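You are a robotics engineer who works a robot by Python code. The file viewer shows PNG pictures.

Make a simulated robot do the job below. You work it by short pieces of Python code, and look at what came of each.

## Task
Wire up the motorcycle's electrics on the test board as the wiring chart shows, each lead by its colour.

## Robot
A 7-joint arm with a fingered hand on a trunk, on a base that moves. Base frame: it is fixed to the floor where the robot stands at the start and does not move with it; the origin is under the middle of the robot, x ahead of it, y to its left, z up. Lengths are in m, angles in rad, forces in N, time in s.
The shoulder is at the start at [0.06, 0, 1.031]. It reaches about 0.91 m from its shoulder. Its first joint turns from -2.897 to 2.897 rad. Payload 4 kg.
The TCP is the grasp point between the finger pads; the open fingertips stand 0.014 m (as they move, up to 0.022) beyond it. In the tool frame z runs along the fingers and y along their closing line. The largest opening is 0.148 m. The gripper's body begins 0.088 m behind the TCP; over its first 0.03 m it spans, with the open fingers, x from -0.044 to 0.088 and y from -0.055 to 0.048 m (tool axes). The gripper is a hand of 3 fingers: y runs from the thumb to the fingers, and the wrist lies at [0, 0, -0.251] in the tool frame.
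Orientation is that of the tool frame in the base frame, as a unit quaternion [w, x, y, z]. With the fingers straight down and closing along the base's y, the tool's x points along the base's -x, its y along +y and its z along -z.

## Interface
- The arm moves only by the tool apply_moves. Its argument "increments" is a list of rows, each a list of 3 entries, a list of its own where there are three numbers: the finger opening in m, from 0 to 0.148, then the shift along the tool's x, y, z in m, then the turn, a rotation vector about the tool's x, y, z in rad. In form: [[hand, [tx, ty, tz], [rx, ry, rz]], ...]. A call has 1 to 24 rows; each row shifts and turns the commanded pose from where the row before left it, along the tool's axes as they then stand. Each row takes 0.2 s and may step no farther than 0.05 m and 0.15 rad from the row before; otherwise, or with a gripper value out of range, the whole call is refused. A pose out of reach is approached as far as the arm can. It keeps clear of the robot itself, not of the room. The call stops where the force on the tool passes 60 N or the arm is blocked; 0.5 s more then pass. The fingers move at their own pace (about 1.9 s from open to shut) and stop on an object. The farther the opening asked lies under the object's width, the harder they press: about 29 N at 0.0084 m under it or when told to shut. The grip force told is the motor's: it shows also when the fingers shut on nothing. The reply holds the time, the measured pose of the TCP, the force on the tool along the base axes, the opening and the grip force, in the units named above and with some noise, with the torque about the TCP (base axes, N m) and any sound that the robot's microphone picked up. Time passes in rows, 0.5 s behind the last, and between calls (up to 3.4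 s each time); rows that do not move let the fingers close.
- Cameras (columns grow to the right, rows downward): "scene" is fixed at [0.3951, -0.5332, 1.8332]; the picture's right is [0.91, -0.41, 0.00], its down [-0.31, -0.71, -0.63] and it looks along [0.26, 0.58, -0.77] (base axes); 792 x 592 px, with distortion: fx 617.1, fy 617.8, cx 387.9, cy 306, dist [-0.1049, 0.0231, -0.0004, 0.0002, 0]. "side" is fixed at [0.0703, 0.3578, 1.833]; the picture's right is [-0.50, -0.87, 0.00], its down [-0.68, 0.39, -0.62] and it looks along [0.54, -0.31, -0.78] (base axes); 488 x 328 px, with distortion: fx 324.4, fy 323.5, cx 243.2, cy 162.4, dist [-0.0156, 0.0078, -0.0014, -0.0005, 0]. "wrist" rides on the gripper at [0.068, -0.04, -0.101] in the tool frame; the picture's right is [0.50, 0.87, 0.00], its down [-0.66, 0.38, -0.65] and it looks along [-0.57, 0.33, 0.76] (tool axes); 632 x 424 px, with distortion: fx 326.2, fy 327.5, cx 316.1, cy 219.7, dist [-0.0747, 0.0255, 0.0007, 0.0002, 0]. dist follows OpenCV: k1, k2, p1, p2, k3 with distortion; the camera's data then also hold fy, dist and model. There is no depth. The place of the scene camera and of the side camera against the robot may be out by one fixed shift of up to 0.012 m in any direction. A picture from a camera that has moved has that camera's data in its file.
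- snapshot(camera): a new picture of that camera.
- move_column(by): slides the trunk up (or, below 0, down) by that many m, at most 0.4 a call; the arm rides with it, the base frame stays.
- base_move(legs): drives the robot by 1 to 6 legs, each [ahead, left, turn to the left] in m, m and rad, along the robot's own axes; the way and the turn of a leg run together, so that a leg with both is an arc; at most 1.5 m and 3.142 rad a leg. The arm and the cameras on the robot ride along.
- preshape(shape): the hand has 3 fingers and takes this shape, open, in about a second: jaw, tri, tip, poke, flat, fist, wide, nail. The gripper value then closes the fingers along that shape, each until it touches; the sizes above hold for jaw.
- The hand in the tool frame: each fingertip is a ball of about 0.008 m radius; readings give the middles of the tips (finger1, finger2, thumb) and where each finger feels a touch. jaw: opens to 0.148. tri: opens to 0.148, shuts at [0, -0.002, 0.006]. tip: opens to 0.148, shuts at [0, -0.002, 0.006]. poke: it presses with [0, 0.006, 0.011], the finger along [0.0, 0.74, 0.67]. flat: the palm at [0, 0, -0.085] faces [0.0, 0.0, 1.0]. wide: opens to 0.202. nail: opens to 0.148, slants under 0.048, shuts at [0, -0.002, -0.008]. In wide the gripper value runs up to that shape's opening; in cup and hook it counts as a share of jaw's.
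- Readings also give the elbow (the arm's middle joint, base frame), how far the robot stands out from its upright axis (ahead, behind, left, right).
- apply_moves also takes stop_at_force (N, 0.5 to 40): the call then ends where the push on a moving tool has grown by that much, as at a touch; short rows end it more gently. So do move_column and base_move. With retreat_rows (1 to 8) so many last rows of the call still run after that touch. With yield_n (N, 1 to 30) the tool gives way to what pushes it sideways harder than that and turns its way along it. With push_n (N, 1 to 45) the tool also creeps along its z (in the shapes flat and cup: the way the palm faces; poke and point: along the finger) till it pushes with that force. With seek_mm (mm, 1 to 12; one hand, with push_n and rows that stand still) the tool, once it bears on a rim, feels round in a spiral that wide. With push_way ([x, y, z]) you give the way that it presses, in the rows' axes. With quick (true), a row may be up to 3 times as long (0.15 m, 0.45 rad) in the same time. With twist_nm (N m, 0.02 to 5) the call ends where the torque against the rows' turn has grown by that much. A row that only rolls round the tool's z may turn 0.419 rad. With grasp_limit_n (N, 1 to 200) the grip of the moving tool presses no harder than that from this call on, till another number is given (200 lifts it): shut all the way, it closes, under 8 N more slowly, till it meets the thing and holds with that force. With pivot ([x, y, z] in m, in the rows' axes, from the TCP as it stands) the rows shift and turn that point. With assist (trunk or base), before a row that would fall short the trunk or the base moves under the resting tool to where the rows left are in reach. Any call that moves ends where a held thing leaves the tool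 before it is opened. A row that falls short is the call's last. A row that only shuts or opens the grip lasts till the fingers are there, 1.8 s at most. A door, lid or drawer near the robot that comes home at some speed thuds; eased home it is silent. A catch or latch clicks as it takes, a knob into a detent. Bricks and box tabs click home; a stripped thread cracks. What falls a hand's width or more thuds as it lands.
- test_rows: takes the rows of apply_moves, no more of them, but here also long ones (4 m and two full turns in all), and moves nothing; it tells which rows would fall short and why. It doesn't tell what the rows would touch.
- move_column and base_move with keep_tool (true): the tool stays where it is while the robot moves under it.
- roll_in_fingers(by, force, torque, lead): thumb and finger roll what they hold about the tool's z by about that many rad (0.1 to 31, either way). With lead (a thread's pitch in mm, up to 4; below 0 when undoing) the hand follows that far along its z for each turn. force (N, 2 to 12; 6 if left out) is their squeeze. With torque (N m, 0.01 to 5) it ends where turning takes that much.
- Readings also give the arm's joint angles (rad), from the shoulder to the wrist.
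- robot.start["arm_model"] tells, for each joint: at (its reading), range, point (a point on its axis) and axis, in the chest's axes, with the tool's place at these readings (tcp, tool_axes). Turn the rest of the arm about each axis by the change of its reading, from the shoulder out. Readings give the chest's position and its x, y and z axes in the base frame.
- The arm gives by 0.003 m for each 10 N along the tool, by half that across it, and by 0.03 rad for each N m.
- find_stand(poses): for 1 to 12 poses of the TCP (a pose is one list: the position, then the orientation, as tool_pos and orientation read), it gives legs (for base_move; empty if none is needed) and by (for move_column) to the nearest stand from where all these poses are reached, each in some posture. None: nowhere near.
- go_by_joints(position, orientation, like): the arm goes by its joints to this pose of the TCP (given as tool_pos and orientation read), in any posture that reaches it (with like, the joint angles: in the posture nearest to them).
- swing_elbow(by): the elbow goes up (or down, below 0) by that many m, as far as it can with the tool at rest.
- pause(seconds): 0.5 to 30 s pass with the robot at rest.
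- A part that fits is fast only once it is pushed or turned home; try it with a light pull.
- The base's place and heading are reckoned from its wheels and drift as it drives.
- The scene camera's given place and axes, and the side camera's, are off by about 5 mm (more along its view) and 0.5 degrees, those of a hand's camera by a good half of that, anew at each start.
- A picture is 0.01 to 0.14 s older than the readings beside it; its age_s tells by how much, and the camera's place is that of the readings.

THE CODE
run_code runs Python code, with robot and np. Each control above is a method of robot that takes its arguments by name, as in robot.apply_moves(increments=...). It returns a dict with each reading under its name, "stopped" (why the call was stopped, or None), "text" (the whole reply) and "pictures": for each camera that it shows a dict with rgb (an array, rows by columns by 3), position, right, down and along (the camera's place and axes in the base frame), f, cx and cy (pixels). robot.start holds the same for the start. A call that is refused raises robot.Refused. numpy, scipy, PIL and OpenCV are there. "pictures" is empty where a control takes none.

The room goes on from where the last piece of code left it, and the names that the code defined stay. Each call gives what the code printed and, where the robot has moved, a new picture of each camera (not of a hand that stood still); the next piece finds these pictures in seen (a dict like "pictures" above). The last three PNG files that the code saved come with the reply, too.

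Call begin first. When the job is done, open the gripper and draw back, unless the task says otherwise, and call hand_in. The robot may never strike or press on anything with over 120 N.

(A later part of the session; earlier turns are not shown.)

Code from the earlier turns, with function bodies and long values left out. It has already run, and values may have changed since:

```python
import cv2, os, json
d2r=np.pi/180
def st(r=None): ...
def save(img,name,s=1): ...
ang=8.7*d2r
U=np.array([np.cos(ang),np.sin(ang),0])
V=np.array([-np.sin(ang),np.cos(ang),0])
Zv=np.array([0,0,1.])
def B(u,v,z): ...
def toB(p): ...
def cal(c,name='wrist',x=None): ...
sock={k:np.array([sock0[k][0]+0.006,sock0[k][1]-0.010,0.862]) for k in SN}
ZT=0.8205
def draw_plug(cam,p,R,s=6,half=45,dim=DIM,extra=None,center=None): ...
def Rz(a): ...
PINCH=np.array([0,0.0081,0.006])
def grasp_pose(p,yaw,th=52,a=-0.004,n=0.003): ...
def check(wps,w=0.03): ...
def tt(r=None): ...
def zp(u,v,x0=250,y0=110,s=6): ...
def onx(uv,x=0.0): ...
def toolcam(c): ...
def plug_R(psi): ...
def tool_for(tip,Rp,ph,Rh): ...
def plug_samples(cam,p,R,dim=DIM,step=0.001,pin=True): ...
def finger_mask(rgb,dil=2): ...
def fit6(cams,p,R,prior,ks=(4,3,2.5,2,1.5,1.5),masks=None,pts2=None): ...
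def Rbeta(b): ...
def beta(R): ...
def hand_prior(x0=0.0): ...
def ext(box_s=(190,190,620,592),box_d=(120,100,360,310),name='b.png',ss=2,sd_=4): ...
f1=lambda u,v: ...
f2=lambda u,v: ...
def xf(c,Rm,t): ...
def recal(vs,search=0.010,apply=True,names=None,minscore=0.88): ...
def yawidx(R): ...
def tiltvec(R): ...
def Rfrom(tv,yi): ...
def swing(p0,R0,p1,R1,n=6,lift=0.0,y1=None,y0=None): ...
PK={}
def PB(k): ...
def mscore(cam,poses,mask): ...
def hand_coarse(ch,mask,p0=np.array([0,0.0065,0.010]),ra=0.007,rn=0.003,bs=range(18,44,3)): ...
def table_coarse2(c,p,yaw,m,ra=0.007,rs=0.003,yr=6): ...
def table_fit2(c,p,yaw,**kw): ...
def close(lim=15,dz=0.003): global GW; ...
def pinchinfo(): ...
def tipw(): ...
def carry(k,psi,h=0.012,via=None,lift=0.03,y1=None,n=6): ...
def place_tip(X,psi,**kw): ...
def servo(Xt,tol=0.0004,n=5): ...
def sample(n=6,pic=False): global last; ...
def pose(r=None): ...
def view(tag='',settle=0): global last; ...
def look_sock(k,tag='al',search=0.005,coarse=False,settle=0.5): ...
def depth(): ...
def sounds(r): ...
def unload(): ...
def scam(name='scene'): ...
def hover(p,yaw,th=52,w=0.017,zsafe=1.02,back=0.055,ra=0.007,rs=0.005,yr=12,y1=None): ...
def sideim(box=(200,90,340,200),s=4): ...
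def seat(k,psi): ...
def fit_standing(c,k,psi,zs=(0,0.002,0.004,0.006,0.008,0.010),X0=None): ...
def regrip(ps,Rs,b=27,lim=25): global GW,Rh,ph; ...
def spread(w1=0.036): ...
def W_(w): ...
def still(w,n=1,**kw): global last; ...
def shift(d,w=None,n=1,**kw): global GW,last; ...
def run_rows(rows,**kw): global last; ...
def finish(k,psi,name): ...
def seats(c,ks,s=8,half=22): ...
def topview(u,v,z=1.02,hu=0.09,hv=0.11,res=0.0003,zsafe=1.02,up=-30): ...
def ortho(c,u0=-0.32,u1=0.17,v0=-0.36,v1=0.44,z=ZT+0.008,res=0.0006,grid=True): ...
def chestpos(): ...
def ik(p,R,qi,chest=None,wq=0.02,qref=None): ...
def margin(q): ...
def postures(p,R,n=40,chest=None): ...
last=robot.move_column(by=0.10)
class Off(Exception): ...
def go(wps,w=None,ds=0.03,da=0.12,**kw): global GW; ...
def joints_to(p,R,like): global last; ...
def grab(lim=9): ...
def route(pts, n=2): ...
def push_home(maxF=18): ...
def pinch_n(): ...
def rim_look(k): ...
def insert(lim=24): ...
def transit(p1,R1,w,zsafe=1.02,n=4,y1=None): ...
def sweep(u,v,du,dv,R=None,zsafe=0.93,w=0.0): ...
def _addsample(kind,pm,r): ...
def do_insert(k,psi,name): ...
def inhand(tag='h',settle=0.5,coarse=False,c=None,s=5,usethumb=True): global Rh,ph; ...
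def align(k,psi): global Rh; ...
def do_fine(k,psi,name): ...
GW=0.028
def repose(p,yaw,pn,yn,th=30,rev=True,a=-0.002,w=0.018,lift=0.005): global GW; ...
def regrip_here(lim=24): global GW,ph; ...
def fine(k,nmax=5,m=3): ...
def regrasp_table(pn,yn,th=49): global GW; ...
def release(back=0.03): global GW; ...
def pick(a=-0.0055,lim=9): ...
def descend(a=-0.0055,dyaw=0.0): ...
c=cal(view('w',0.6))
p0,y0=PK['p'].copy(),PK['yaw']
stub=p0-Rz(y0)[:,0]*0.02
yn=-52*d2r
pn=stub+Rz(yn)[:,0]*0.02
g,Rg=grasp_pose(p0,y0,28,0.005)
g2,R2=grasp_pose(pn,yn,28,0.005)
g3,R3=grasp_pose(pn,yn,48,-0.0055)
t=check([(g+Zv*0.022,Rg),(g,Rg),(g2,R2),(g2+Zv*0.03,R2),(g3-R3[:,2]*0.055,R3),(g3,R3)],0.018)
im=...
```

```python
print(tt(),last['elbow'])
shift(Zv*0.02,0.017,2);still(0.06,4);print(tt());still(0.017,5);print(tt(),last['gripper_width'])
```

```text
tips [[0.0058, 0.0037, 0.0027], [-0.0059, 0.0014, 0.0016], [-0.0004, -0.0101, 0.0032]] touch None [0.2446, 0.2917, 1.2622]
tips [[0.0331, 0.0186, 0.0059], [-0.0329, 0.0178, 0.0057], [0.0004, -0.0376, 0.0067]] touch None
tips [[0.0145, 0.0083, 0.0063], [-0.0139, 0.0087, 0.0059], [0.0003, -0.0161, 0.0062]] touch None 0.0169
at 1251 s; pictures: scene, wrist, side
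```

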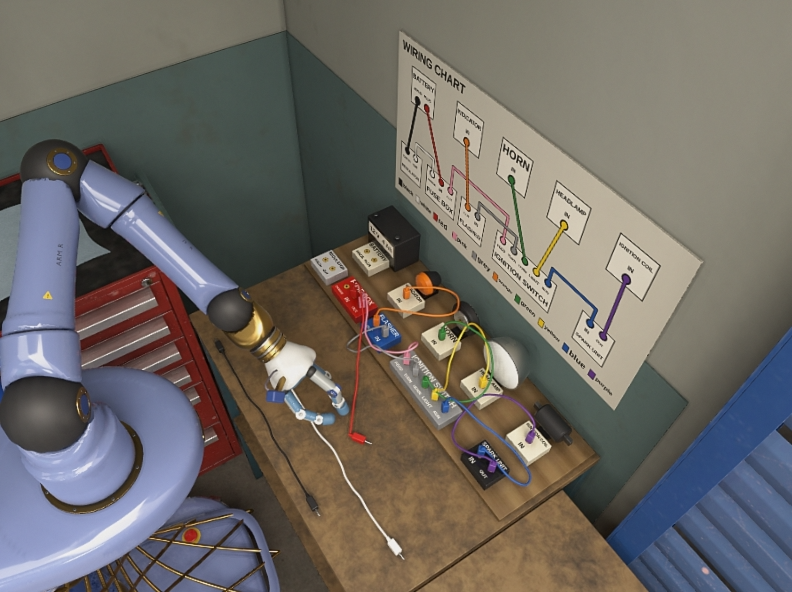

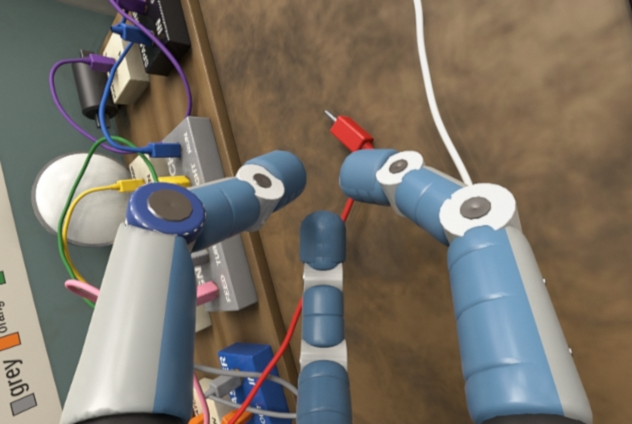

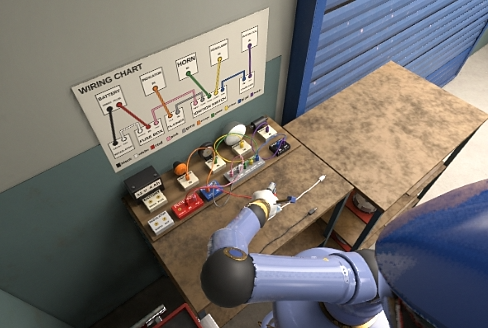

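```python
last=robot.swing_elbow(by=0.08);print(st(),last['elbow'])
im=hover(PK['p'],PK['yaw'],th=48,zsafe=0.86,yr=12);print(tt())
ok,ims=pick();print(ok,tt())
save(np.hstack([cv2.resize(i,(400,400)) for i in [im]+ims]),'a.png')
```

```text
pos [0.5318, -0.0241, 0.8959] F [0.4, 0.6, 0.2] w 0.0169 ff 0.1 q [-0.97  0.74 -0.58  2.38 -1.6   0.44 -0.11] col 1.1316 stop None [0.2991, 0.1899, 1.3591]
pos [0.5303, -0.0298, 0.8755] F [-0.09, -0.11, -0.03] w 0.0169 ff 0.0 q [-0.92  0.8  -0.54  2.42 -1.9   0.48  0.15] col 1.1313 stop None
fit [-0.1486 -0.0266  0.8265] yaw -48.2 e 0.25 n 131 shift [-0.7498  0.9735 -0.0065]
tips [[0.0145, 0.0083, 0.0063], [-0.0139, 0.0087, 0.0059], [0.0003, -0.0161, 0.0062]] touch None
refit shift(plug frame) [ 0.833  -1.1783 -0.0031] yaw -48.3 e 0.25 n 93
pos [0.5543, -0.0596, 0.8392] F [0.1, 0.1, -0.3] w 0.0168 ff 0.2 q [-0.75  0.93 -0.48  2.33 -2.12  0.51  0.32] col 1.1316 stop stopped in row 8: the force on the tool changed by as much as was asked; the commanded pose now lies on the row's line, as far along as the tool got tips [[0.0145, 0.0083, 0.0063], [-0.0145, 0.0075, 0.0057], [0.0003, -0.0161, 0.0062]] touch None
pinch in plug frame [-5.2946 -1.2338  2.1708]
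pos [0.5554, -0.0607, 0.8373] F [-0.94, 0.16, 4.21] w 0.0026 ff 9.1 q [-0.75  0.94 -0.48  2.33 -2.12  0.51  0.32] col 1.1317 stop None tips [[0.012, 0.0049, 0.006], [-0.0104, 0.0047, 0.006], [-0.0001, -0.0052, 0.0048]] touch [[0.006, 0.0048, 0.0058], [-0.006, 0.0051, 0.0064], [-0.0005, -0.0013, 0.0092]]
pos [0.5547, -0.059, 0.866] F [0.0, -0.1, -0.7] w 0.0027 ff 9.0 q [-0.79  0.84 -0.53  2.36 -2.08  0.47  0.23] col 1.1316 stop None
inhand [0.0003 0.0055 0.0126] beta 36.2 [0.0055 0.0231] e 0.29 n 83 thumb n 12.1 True tipB [-0.1347 -0.0505  0.8501] axis [ 0.5411 -0.8347]
pinch a,s,n [-4.9006 -0.4038  4.4637] thumb [-0.4403  0.6965 12.0765]
True tips [[0.012, 0.0049, 0.006], [-0.0104, 0.0047, 0.006], [-0.0001, -0.004, 0.0051]] touch [[0.0064, 0.0049, 0.0063], [-0.0051, 0.005, 0.006], [-0.0002, 0.0012, 0.008]]
at 1264 s; pictures: scene, wrist, side, a.png
```

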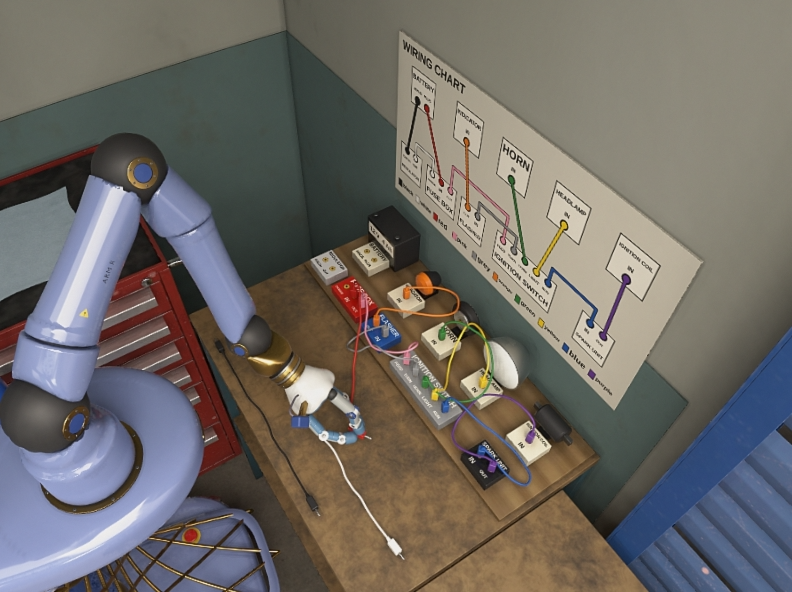

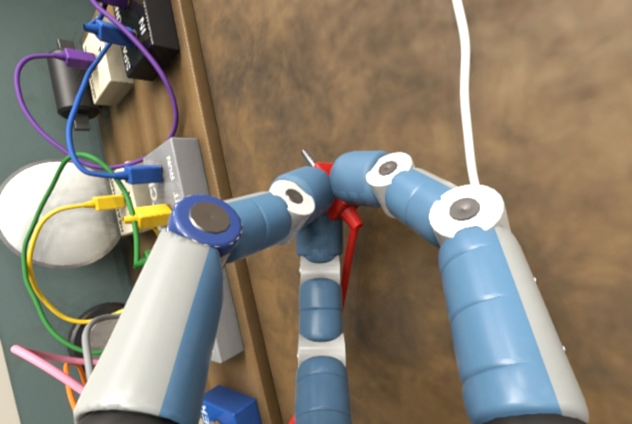

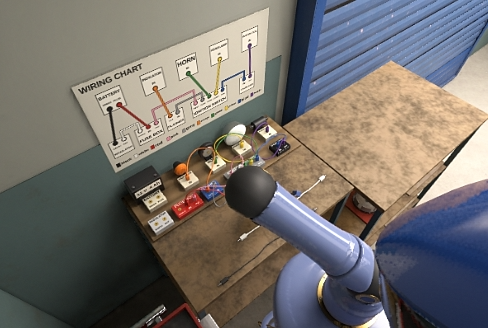

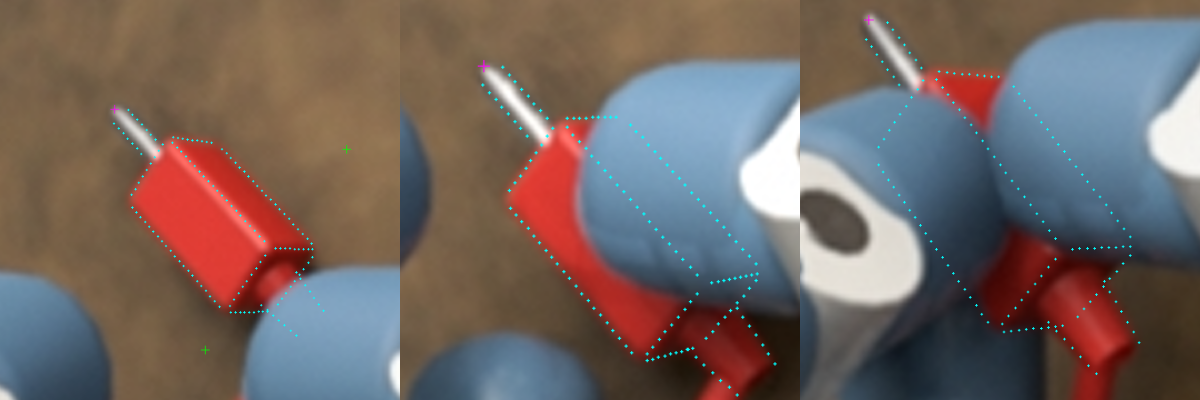

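```python
def reclose(lim=7):
    global GW
    shift(-Zv*0.02,0.0,3);shift(-Zv*0.012,0.0,8,stop_at_force=1.8);print(st())
    w=max(0.017,last['gripper_width']+0.008)
    shift(Zv*0.002,w,3);still(w,2);GW=w;print('open',tt())
    shift(-Zv*0.005,w,5,stop_at_force=1.8);print(st(),tt())
    shift(Zv*0.0007,w,1)
    GW=0.0
    for i in range(3):
        shift(-Zv*0.001,0.0,1,grasp_limit_n=lim);print(last['gripper_width'],last['force'],tt())
    still(0.0,2,grasp_limit_n=9);shift(Zv*0.03,0.0,4);print(st())
    c,im=inhand(coarse=True,settle=0);pinchinfo();return im
save(reclose(),'a.png');print(tt())
```

```text
pos [0.5557, -0.0592, 0.8383] F [0.8, -0.2, 0.1] w 0.0032 ff 9.0 q [-0.74  0.92 -0.47  2.33 -2.12  0.52  0.31] col 1.1316 stop stopped in row 7: the force on the tool changed by as much as was asked; the commanded pose now lies on the row's line, as far along as the tool got
open tips [[0.0148, 0.0072, 0.0064], [-0.0154, 0.0086, 0.0061], [-0.001, -0.0153, 0.0061]] touch None
pos [0.5545, -0.0604, 0.8393] F [0.3, -0.3, 2.7] w 0.0163 ff 0.1 q [-0.74  0.92 -0.47  2.33 -2.12  0.52  0.31] col 1.1317 stop stopped in row 5: the force on the tool changed by as much as was asked; the commanded pose now lies on the row's line, as far along as the tool got tips [[0.0134, 0.0075, 0.0064], [-0.0145, 0.0073, 0.0055], [-0.001, -0.0153, 0.0061]] touch [[0.0128, 0.0128, 0.012], [-0.0169, 0.0138, 0.0106], None]
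0.0049 [0.6, 0.5, 0.4] tips [[0.0122, 0.006, 0.006], [-0.0125, 0.0065, 0.0047], [-0.0002, -0.0049, 0.0053]] touch [[0.0064, 0.0049, 0.0056], [-0.0064, 0.0057, 0.005], [0.0, -0.0001, 0.0091]]
0.0043 [0.0, 0.6, 3.9] tips [[0.0123, 0.005, 0.0061], [-0.0112, 0.0054, 0.0049], [-0.0002, -0.0049, 0.0053]] touch [[0.0053, 0.0057, 0.0064], [-0.0064, 0.0051, 0.0054], [0.0001, -0.0013, 0.0091]]
0.0037 [-0.5, 0.6, 6.7] tips [[0.0111, 0.0047, 0.0062], [-0.0112, 0.0054, 0.0049], [-0.0002, -0.0049, 0.0053]] touch [[0.0056, 0.0047, 0.0063], [-0.006, 0.0047, 0.0049], [-0.0003, -0.0016, 0.0087]]
pos [0.5561, -0.06, 0.8652] F [-0.3, 0.0, 0.5] w 0.0043 ff 9.4 q [-0.77  0.84 -0.52  2.36 -2.07  0.48  0.22] col 1.1316 stop None
inhand [-0.0006  0.0058  0.0123] beta 41.5 [0.0213 0.0442] e 0.32 n 76 thumb n 11.7 True tipB [-0.1354 -0.0525  0.8526] axis [ 0.5308 -0.8475]
pinch a,s,n [-4.544  -0.4662  5.0354] thumb [ 1.9308 -0.3852 11.6655]
tips [[0.0111, 0.0047, 0.0062], [-0.0112, 0.0054, 0.0049], [0.0003, -0.0042, 0.006]] touch [[0.0061, 0.0049, 0.0052], [-0.0061, 0.0046, 0.0043], [0.0001, 0.0001, 0.0085]]
at 1276 s; pictures: scene, wrist, side, a.png
```

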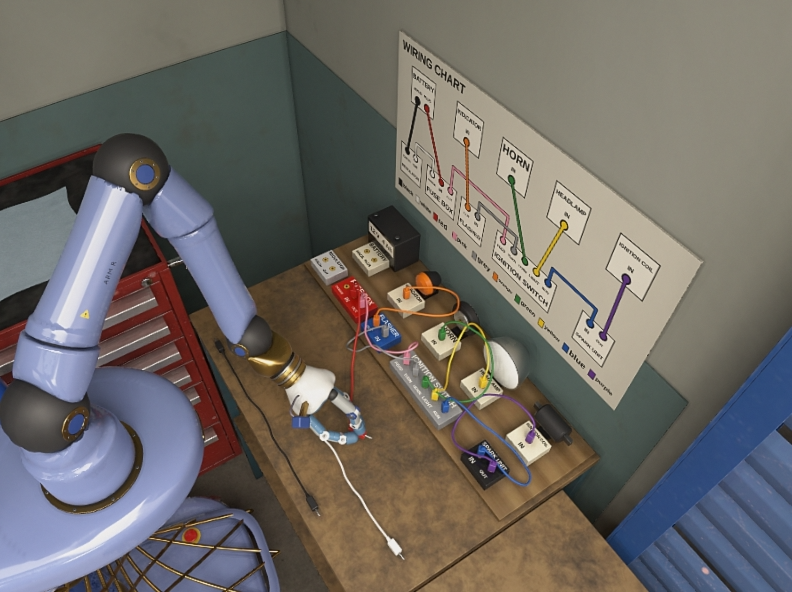

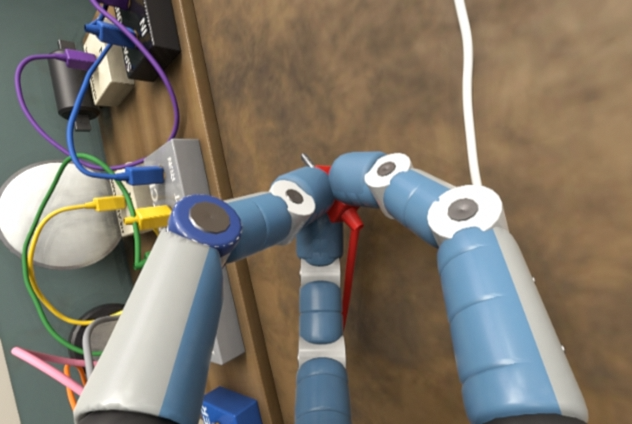

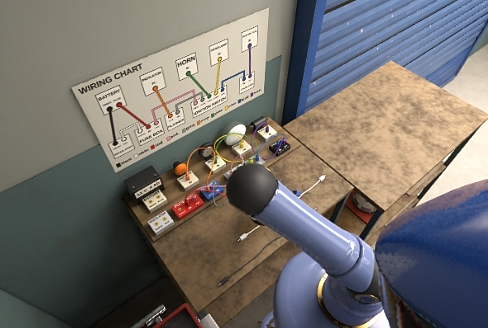

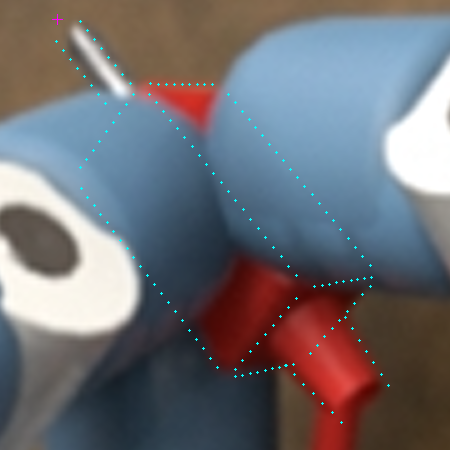

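```python
def reclose(lim=9):
    global GW
    shift(-Zv*0.02,0.0,3);shift(-Zv*0.012,0.0,8,stop_at_force=1.8);print(st())
    w=max(0.018,last['gripper_width']+0.008)
    shift(Zv*0.002,w,3);still(w,2);GW=w;print('open',tt())
    shift(-Zv*0.005,w,5,stop_at_force=1.8);print(st(),tt())
    shift(Zv*0.0005,w,1)
    for w,dz in ((0.0135,0.0008),(0.0100,0.001),(0.0,0.001)):
        shift(-Zv*dz,w,2,grasp_limit_n=lim);print(w,last['gripper_width'],last['force'],tt())
    GW=0.0;still(0.0,2,grasp_limit_n=9);shift(Zv*0.03,0.0,4);print(st())
    c,im=inhand(coarse=True,settle=0);pinchinfo();return im
save(reclose(),'a.png');print(tt())
```

```text
pos [0.5558, -0.0604, 0.8389] F [0.0, 0.8, 0.5] w 0.0041 ff 9.2 q [-0.72  0.92 -0.46  2.33 -2.11  0.53  0.29] col 1.1316 stop stopped in row 7: the force on the tool changed by as much as was asked; the commanded pose now lies on the row's line, as far along as the tool got
open tips [[0.0145, 0.0086, 0.0064], [-0.0154, 0.0079, 0.0058], [0.0001, -0.0177, 0.0062]] touch None
pos [0.5563, -0.0603, 0.8383] F [-0.3, -0.2, 0.5] w 0.0176 ff 0.0 q [-0.72  0.92 -0.46  2.32 -2.11  0.53  0.29] col 1.1316 stop stopped in row 4: the force on the tool changed by as much as was asked; the commanded pose now lies on the row's line, as far along as the tool got tips [[0.0139, 0.0084, 0.0061], [-0.0154, 0.0079, 0.0058], [0.0001, -0.0177, 0.0062]] touch [[0.0166, 0.0156, 0.0113], [-0.0184, 0.0143, 0.0112], None]
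0.0135 0.0139 [-0.1, -0.2, 0.6] tips [[0.0123, 0.0031, 0.0037], [-0.0122, 0.003, 0.0036], [0.0004, -0.0071, 0.0018]] touch [[0.0058, 0.0035, 0.0044], [-0.0067, 0.0023, 0.004], [-0.0006, -0.0014, 0.0072]]
0.01 0.0112 [-0.7, -1.3, 0.0] tips [[0.0118, 0.0025, 0.0055], [-0.0122, 0.0031, 0.0043], [-0.0003, -0.0061, 0.003]] touch [[0.0063, 0.0036, 0.0048], [-0.0064, 0.0031, 0.005], [-0.0001, -0.0004, 0.0059]]
0.0 0.0089 [0.5, 0.8, 0.4] tips [[0.0111, 0.003, 0.0053], [-0.0122, 0.0031, 0.0043], [-0.0003, -0.0061, 0.003]] touch [[0.0063, 0.0026, 0.0047], [-0.0059, 0.0027, 0.005], [0.0, -0.0012, 0.0071]]
pos [0.5549, -0.0597, 0.8666] F [0.7, -0.4, 0.2] w 0.0086 ff 8.8 q [-0.76  0.83 -0.5   2.36 -2.06  0.5   0.2 ] col 1.1316 stop None
inhand [-0.0003  0.0027  0.0125] beta 40.8 [0.005  0.0625] e 0.29 n 69 thumb n 12.8 True tipB [-0.1336 -0.054   0.8557] axis [ 0.5438 -0.839 ]
pinch a,s,n [-6.0339  0.5522  4.7332] thumb [-1.412   0.8323 12.8316]
tips [[0.0111, 0.003, 0.0053], [-0.0122, 0.0031, 0.0043], [-0.0003, -0.0061, 0.003]] touch [[0.0057, 0.0034, 0.0052], [-0.0063, 0.0029, 0.0054], [-0.0001, -0.0009, 0.0061]]
at 1287 s; pictures: scene, wrist, side, a.png
```

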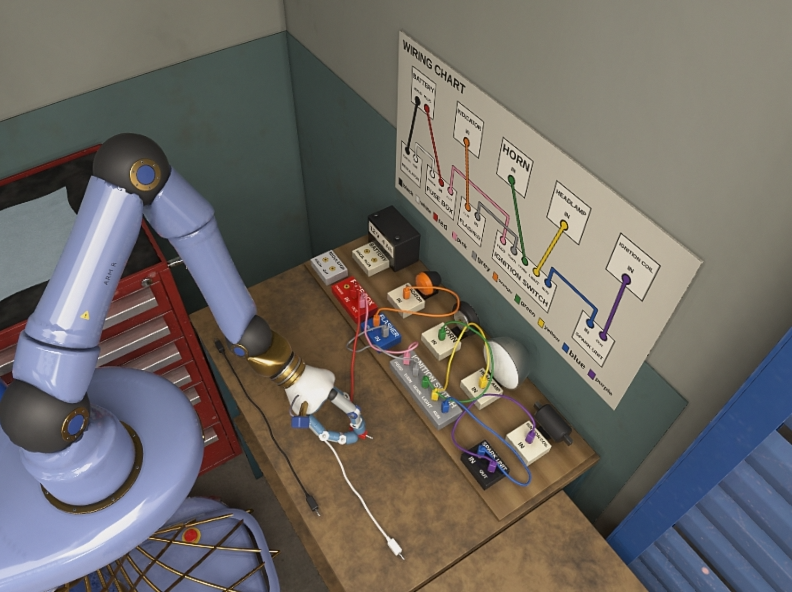

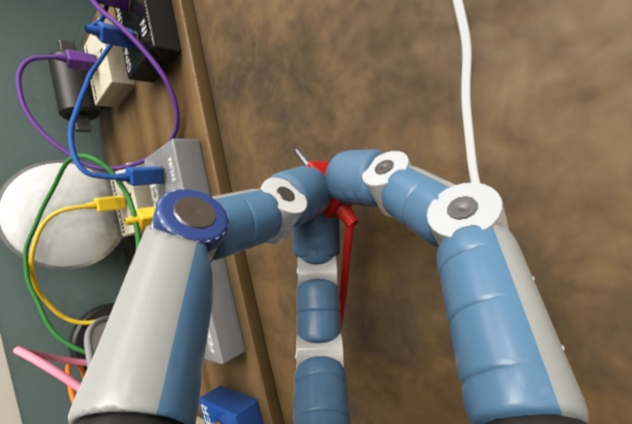

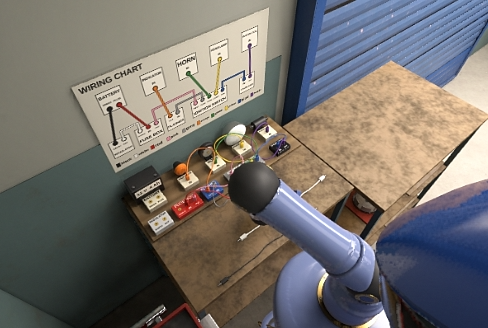

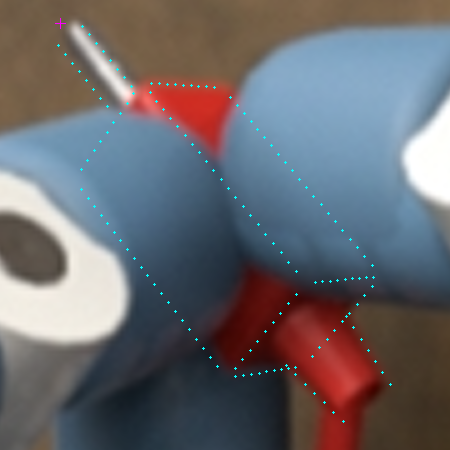

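```python
Rh=Rbeta(37)
ok=route([(B(-0.13,0.02,0.92),100,0.45),(B(-0.07,0.11,0.99),50,0.8),(B(0.04,0.18,1.0),15,1),(B(0.085,0.29,0.96),9,1),(sock['bat_plus']+Zv*0.055,9,1)],n=2)
print(ok,tt(),last['elbow'])
c,im=inhand(coarse=True);pinchinfo();save(im,'a.png')
```

```text
pos [0.7433, 0.3031, 0.9427] F [0.2, 0.4, -0.3] w 0.0078 ff 9.3 q [-0.87  0.89 -0.48  1.48  0.26  0.26  0.28] col 1.1317 stop None
True tips [[0.0111, 0.003, 0.0053], [-0.0117, 0.0035, 0.0051], [-0.0003, -0.0047, 0.0027]] touch [[0.0064, 0.0033, 0.0048], [-0.0054, 0.0019, 0.0048], [0.0, 0.0002, 0.006]] [0.3378, 0.2004, 1.3204]
inhand [-0.0002  0.0019  0.0125] beta 35.9 [-0.0328  0.0097] e 0.32 n 70 thumb n 11.1 True tipB [0.0991 0.3046 0.9086] axis [ 0.0211 -0.0348]
pinch a,s,n [-6.745   0.354   3.1596] thumb [-4.1122  0.3444 11.0666]
at 1296 s; pictures: scene, wrist, side, a.png
```

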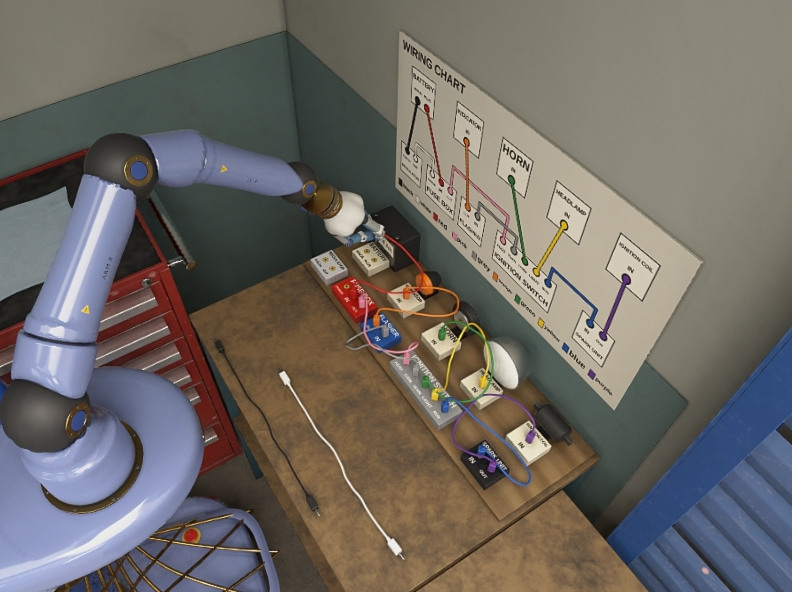

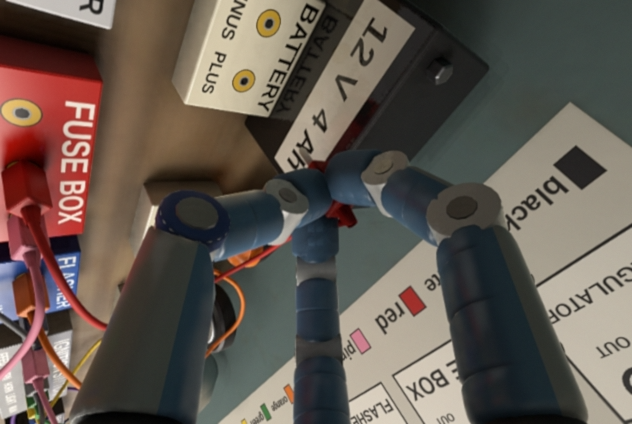

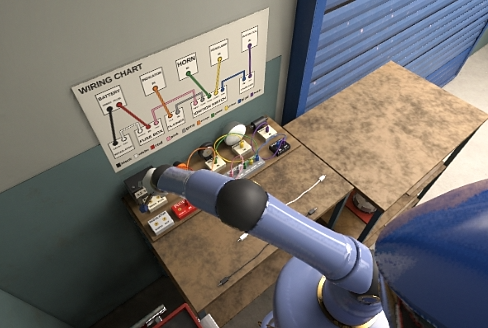

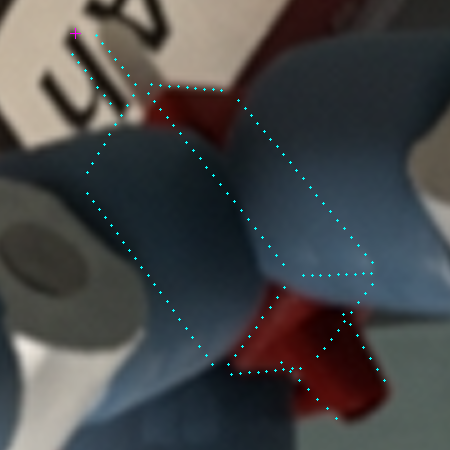

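```python
shift(-Zv*0.034-U*0.003,0.0,5,stop_at_force=3);print(st())
c,im=inhand(coarse=True);pinchinfo();save(im,'a.png')
```

```text
pos [0.7411, 0.303, 0.9093] F [-0.2, 0.3, 0.1] w 0.0078 ff 9.2 q [-0.86  0.94 -0.45  1.49  0.26  0.19  0.29] col 1.1317 stop None
inhand [0.0004 0.0031 0.0131] beta 31.6 [0.0016 0.0286] e 0.32 n 70 thumb n 12.1 True tipB [0.1001 0.3062 0.8747] axis [0.0947 0.0019]
pinch a,s,n [-6.847   0.7668  3.9913] thumb [-4.8061  1.0014 12.0679]
at 1299 s; pictures: scene, wrist, side, a.png
```

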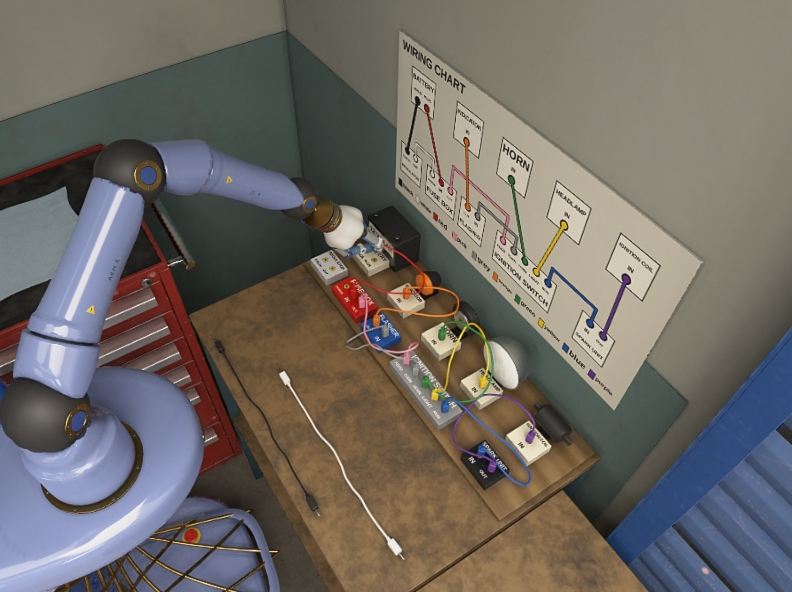

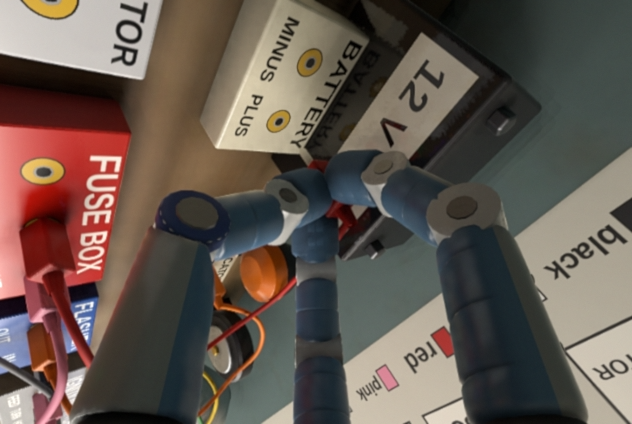

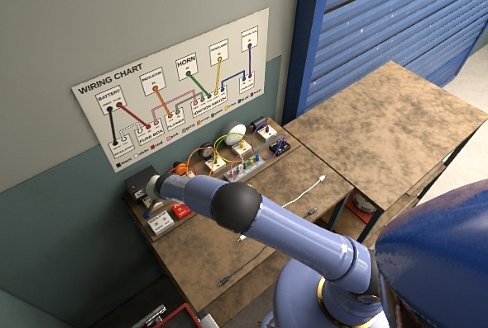

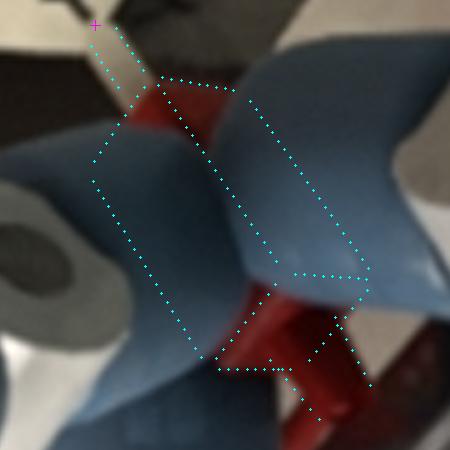

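```python
do_insert('bat_plus',9,'red')
```

```text
inhand [0.0004 0.0031 0.013 ] beta 31.7 [0.0044 0.0222] e 0.34 n 70 thumb n 12.0 True tipB [0.0999 0.3062 0.8748] axis [0.0929 0.0047]
inhand [-0.0001  0.0035  0.0136] beta 36.5 [0.0605 0.0059] e 0.41 n 73 thumb n 13.1 True tipB [0.0971 0.3066 0.866 ] axis [-0.089   0.0489]
   socket seen at offset [ 3.2 -1.6] score 0.91 tip-socket (u,v,z) mm [-3.2569  1.6706 12.348 ] 7
err(u,v,z) [ 1.7354 -0.9713 -6.4814] sd [0.4852 0.1778 0.5503] beta 39.1 tilt 0.05 s 0.90
err(u,v,z) [-0.2089 -0.0191 -3.2232] sd [0.1079 0.0853 0.0466] beta 38.5 tilt 0.03 s 0.86
pinch a,s,n [-6.442  -0.1127  5.8721] thumb [-3.4496  0.2552 13.6415]
enter [0.3, -0.1, 2.1] depth -0.7 stop
  lip [0.0, -0.2, 3.0] depth -1.0
  lip [-1.9, 0.3, 5.3] depth 0.4
ON THE RIM?
at 1307 s; pictures: scene, wrist, side, a.png
```

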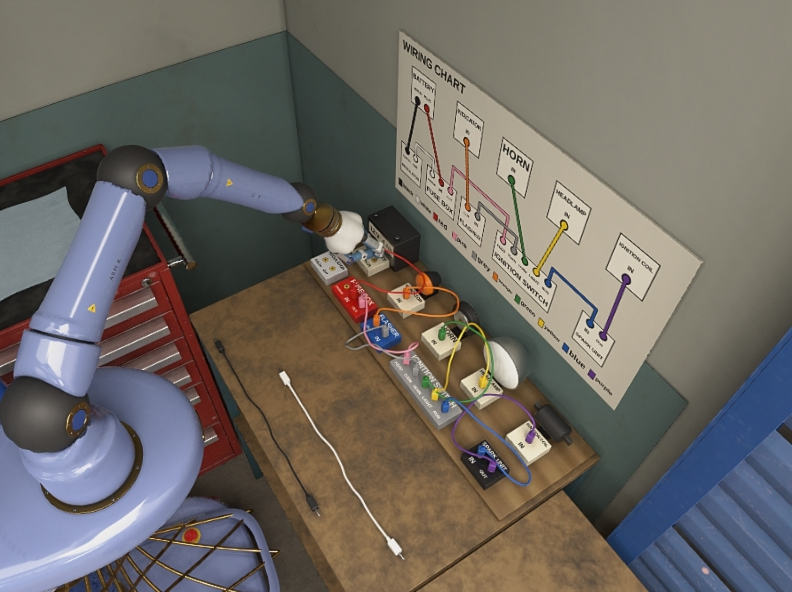

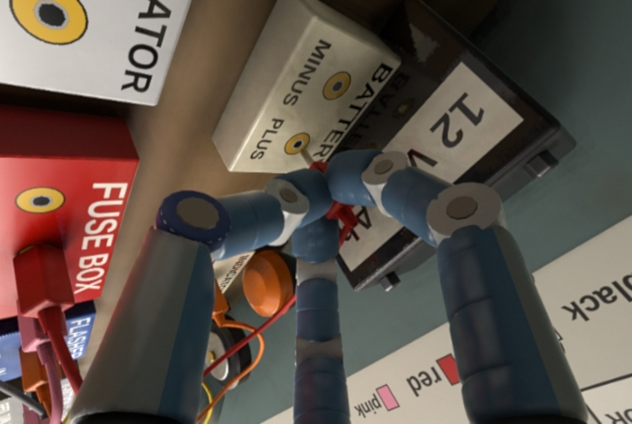

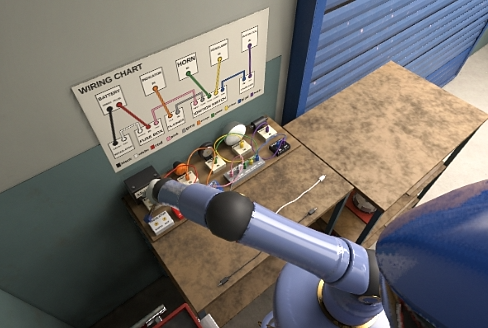

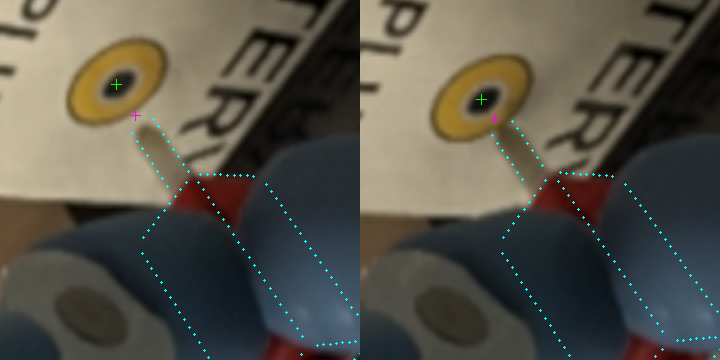

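```python
shift(Zv*0.006,0.0,3);print(st(),tt())
ph=np.array([0.0004,0.0031,0.0131]);Rh=Rbeta(31.6)
c=view('h',0.6);ch=toolcam(c)
im0=draw_plug(ch,ph,Rh,7,42,center=ph+Rh[:,0]*0.002)
c,im=inhand(c=c,s=7);pinchinfo()
save(np.hstack([im0,draw_plug(ch,ph,Rh,7,42,center=ph+Rh[:,0]*0.002)]),'a.png')
```

```text
pos [0.7435, 0.3043, 0.8925] F [-0.7, 0.0, -1.1] w 0.0077 ff 8.9 q [-0.9   1.   -0.5   1.44  0.24  0.22  0.32] col 1.1316 stop None tips [[0.0111, 0.003, 0.0053], [-0.0117, 0.0035, 0.0051], [-0.0003, -0.0047, 0.0027]] touch [[0.0059, 0.0033, 0.0046], [-0.0057, 0.002, 0.0052], [-0.0001, -0.0004, 0.0055]]
inhand [-0.      0.0034  0.0134] beta 30.6 [-0.0033  0.0082] e 0.29 n 69 thumb n 12.5 True tipB [0.1031 0.3041 0.8579] axis [ 0.1048 -0.0638]
pinch a,s,n [-6.9654  0.3171  4.3512] thumb [-5.0634  0.3771 12.4648]
at 1309 s; pictures: scene, wrist, side, a.png
```

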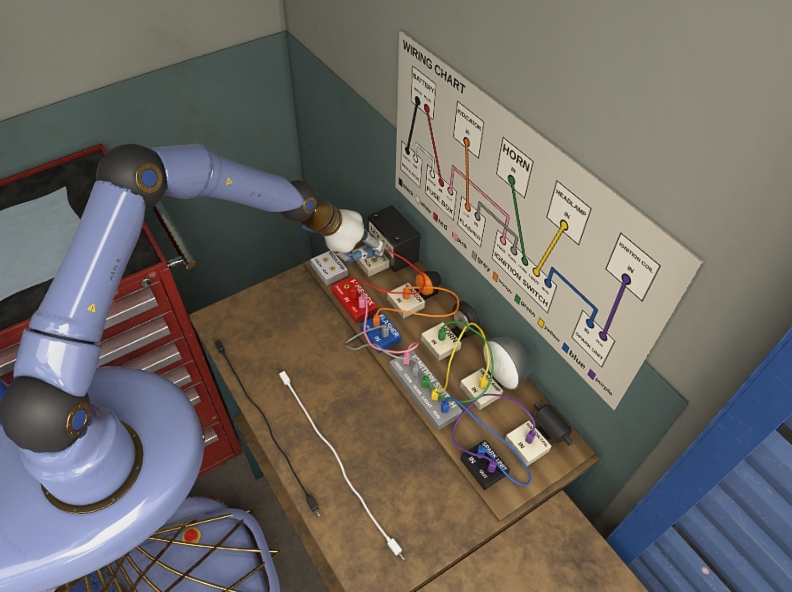

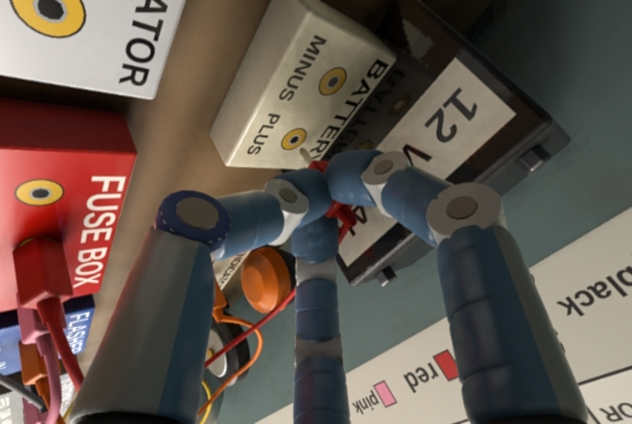

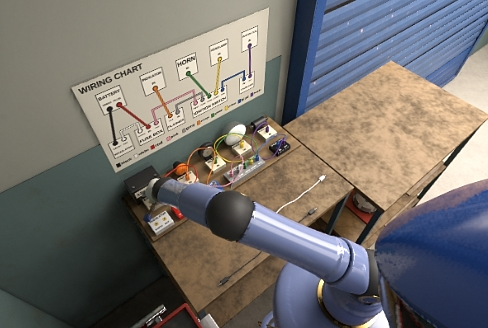

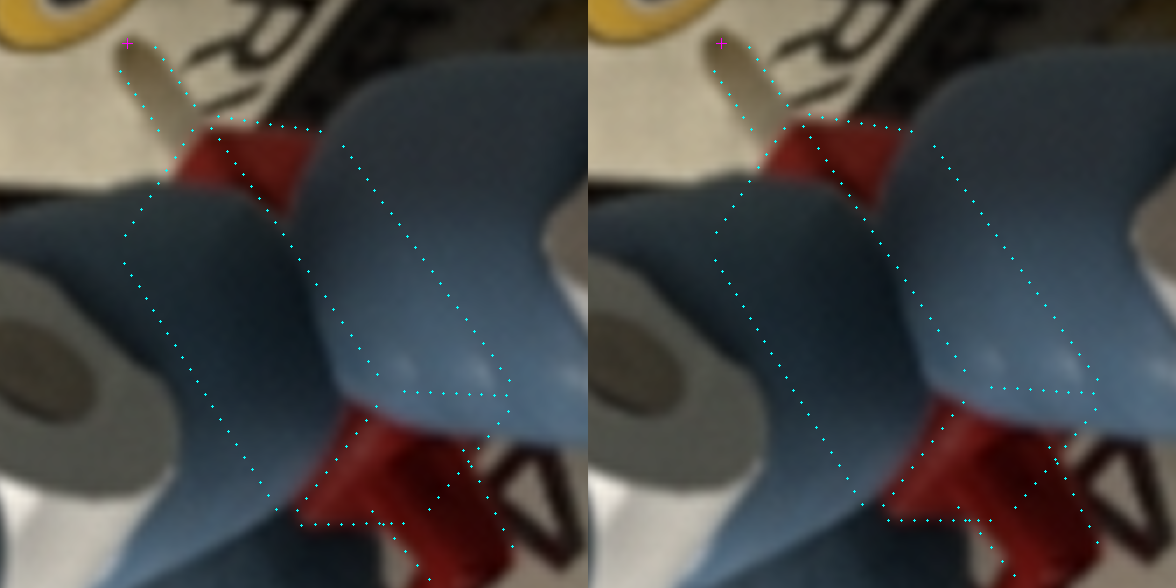

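```python
place_tip(sock['bat_plus']+U*0.002-V*0.001+Zv*0.006,9,ds=0.006,da=0.05)
do_fine('bat_plus',9,'red')
```

```text
err(u,v,z) [-1.0153  1.3916 -6.0457] sd [0.1629 0.0199 0.0319] beta 29.9 tilt 0.01 s 0.90
err(u,v,z) [-0.9674  1.1569 -2.7761] sd [0.1528 0.0371 0.036 ] beta 28.9 tilt 0.04 s 0.82
err(u,v,z) [-0.5667 -0.2121 -3.6028] sd [0.0526 0.102  0.0859] beta 28.5 tilt 0.04 s 0.82
pinch a,s,n [-7.1656  0.2541  5.2108] thumb [-5.9372  0.3264 11.6568]
enter [-0.7, -0.3, 3.1] depth 3.4 None
   [-1.0, -0.2, 3.5] 0.0067 depth 6.0
   [-0.2, 0.7, 3.5] 0.007 depth 7.3
   [-0.9, -0.6, 6.5] 0.0074 depth 8.6
regrip open [-0.8, -0.2, -0.5] None
regrip closed [-2.3, -0.4, -1.0] 0.0077 tips [[0.0109, 0.0055, 0.0032], [-0.0101, 0.0049, 0.0038], [0.0, -0.0037, 0.0026]] touch [[0.0061, 0.0047, 0.004], [-0.0062, 0.0038, 0.0042], [-0.0003, -0.0005, 0.0056]]
   [-2.4, -0.4, -0.9] 0.0077 depth 10.9 [] 
   [-3.1, -0.1, 3.9] 0.0077 depth 10.4 [] 
   [-2.6, -0.7, 5.4] 0.0078 depth 10.8 [] 
   [-2.1, -0.3, 9.1] 0.0078 depth 11.5 [] 
   [-1.4, -0.8, 9.4] 0.0076 depth 14.9 [] 
   [-2.0, -0.1, 9.0] 0.0074 depth 17.0 ['heard: snap'] 
  home [-3.8, 0.4, 9.4] depth 17.4 []
pull [-1.0, -0.6, 3.9] depth 16.2 []
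open [0.5, 0.1, -0.7] 0.0146 tips [[0.0158, 0.007, 0.0036], [-0.0126, 0.007, 0.0055], [-0.0003, -0.0075, 0.0049]] touch None []
clear [-0.5, 0.2, -0.5] None
seated plug offset [ 0.7736  0.6997 12.0166] e 0.41 n 129
at 1339 s; pictures: scene, wrist, side, a.png
```

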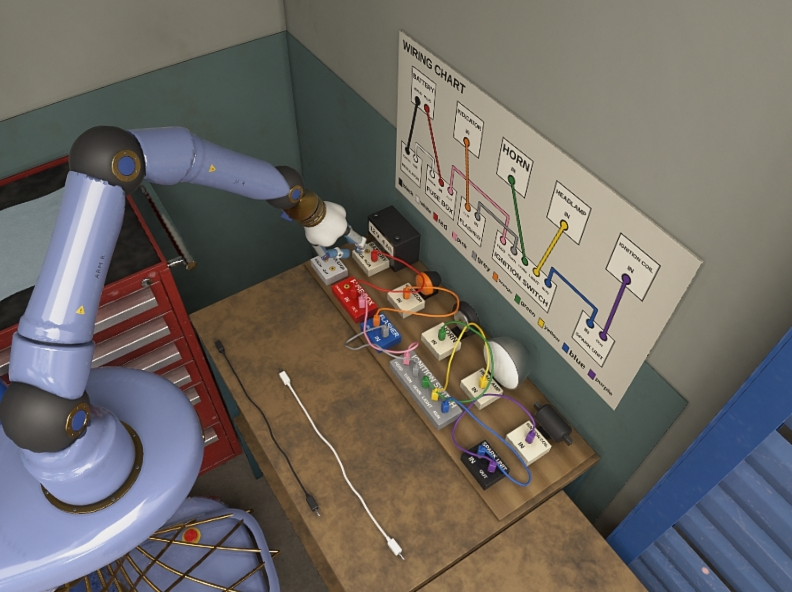

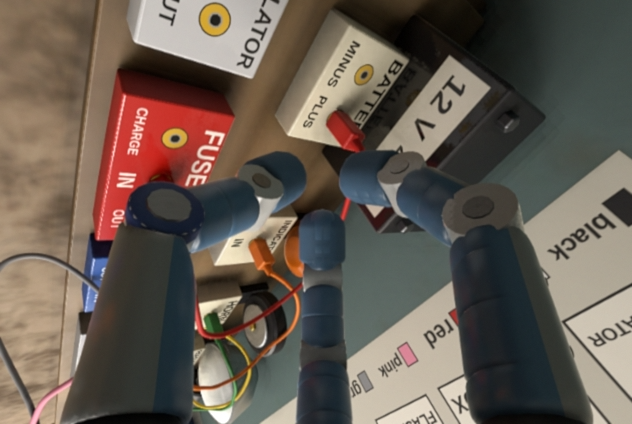

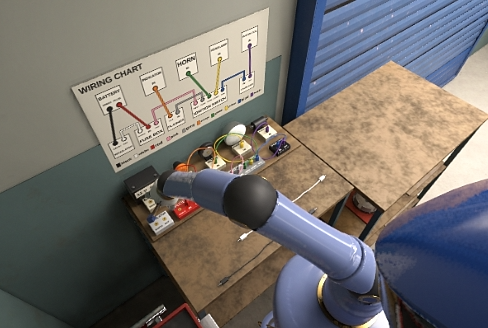

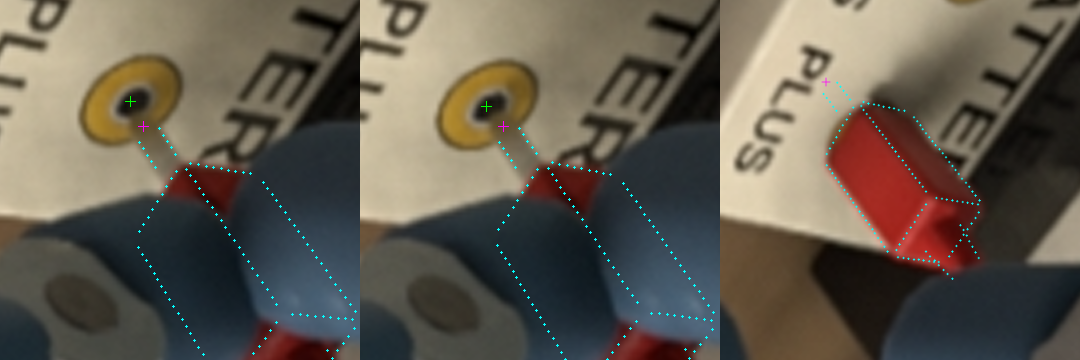

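```python
def close(lim=9,dz=0.0035):
    global GW
    shift(-Zv*dz*0.45,0.013,2,grasp_limit_n=lim);still(0.013,1)
    if last['gripper_width']<0.0135 and (last.get('touch') is None or last['touch'][2] is None): shift(-Zv*dz*0.25,0.0098,2,grasp_limit_n=lim);k=0.3
    else: k=0.55
    GW=0.0;shift(-Zv*dz*k,0.0,3);still(0.0,2);print(st(),tt())
p,R=pose();go([(p-U*0.02+Zv*0.05,R),(p-U*0.10+Zv*0.07,R)],0.05,stop_at_force=5);print(st())
im=hover(PB('whiteL')-V*0.002,ang+np.pi/2,th=49,zsafe=1.0);print(tt())
if im is not None:
    ok,ims=pick();print(ok,tt())
    save(np.hstack([cv2.resize(i,(400,400)) for i in [im]+ims]),'a.png')
```

```text
pos [0.593, 0.2797, 1.0024] F [0.8, 0.4, -0.5] w 0.0511 ff 0.0 q [-1.19  0.5  -0.64  1.95  0.12  0.3   0.42] col 1.1326 stop None
pos [0.4882, 0.0664, 0.875] F [-0.18, 0.03, -0.13] w 0.0177 ff 0.1 q [ 0.1   0.82 -0.22  2.05  1.07  1.13  0.21] col 1.1321 stop None
fit [-0.2007  0.1569  0.8265] yaw 98.5 e 0.27 n 137 shift [0.2048 1.4901 0.0165]
tips [[0.0131, 0.008, 0.0056], [-0.0137, 0.0077, 0.0058], [0.0002, -0.0169, 0.0058]] touch None
refit shift(plug frame) [0.2436 0.2971 0.0096] yaw 99.4 e 0.22 n 89
pos [0.4789, 0.107, 0.8385] F [0.9, -1.0, -0.6] w 0.0177 ff 0.0 q [ 0.04  0.9  -0.17  2.08  1.2   1.04  0.14] col 1.132 stop stopped in row 8: the force on the tool changed by as much as was asked; the commanded pose now lies on the row's line, as far along as the tool got tips [[0.0131, 0.008, 0.0056], [-0.0137, 0.0077, 0.0058], [0.0002, -0.0169, 0.0058]] touch [[0.015, 0.0142, 0.0108], None, None]
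pinch in plug frame [-5.3194  0.1945  2.4322]
pos [0.4788, 0.1084, 0.8363] F [0.46, 0.28, 4.02] w 0.0060 ff 9.1 q [ 0.05  0.91 -0.17  2.08  1.2   1.04  0.13] col 1.132 stop None tips [[0.0102, 0.0036, 0.0056], [-0.0114, 0.0041, 0.0059], [-0.0007, -0.0057, 0.0048]] touch [[0.0062, 0.0034, 0.0047], [-0.0053, 0.0049, 0.0049], [0.0, -0.0012, 0.0093]]
pos [0.4777, 0.1079, 0.8672] F [0.0, 0.1, -0.3] w 0.0047 ff 9.4 q [ 0.04  0.82 -0.18  2.11  1.16  1.06  0.19] col 1.132 stop None
inhand [-0.      0.005   0.0117] beta 40.7 [0.0193 0.0685] e 0.27 n 67 thumb n 11.7 True tipB [-0.2009  0.1843  0.8547] axis [0.0141 0.9999]
pinch a,s,n [-4.6315  0.1749  4.0593] thumb [ 1.496   0.7181 11.6967]
True tips [[0.0109, 0.0051, 0.0059], [-0.0109, 0.0047, 0.0052], [0.0001, -0.0049, 0.0052]] touch [[0.0061, 0.0042, 0.0058], [-0.0056, 0.0052, 0.0051], [0.0004, 0.0005, 0.0077]]
at 1361 s; pictures: scene, wrist, side, a.png
```

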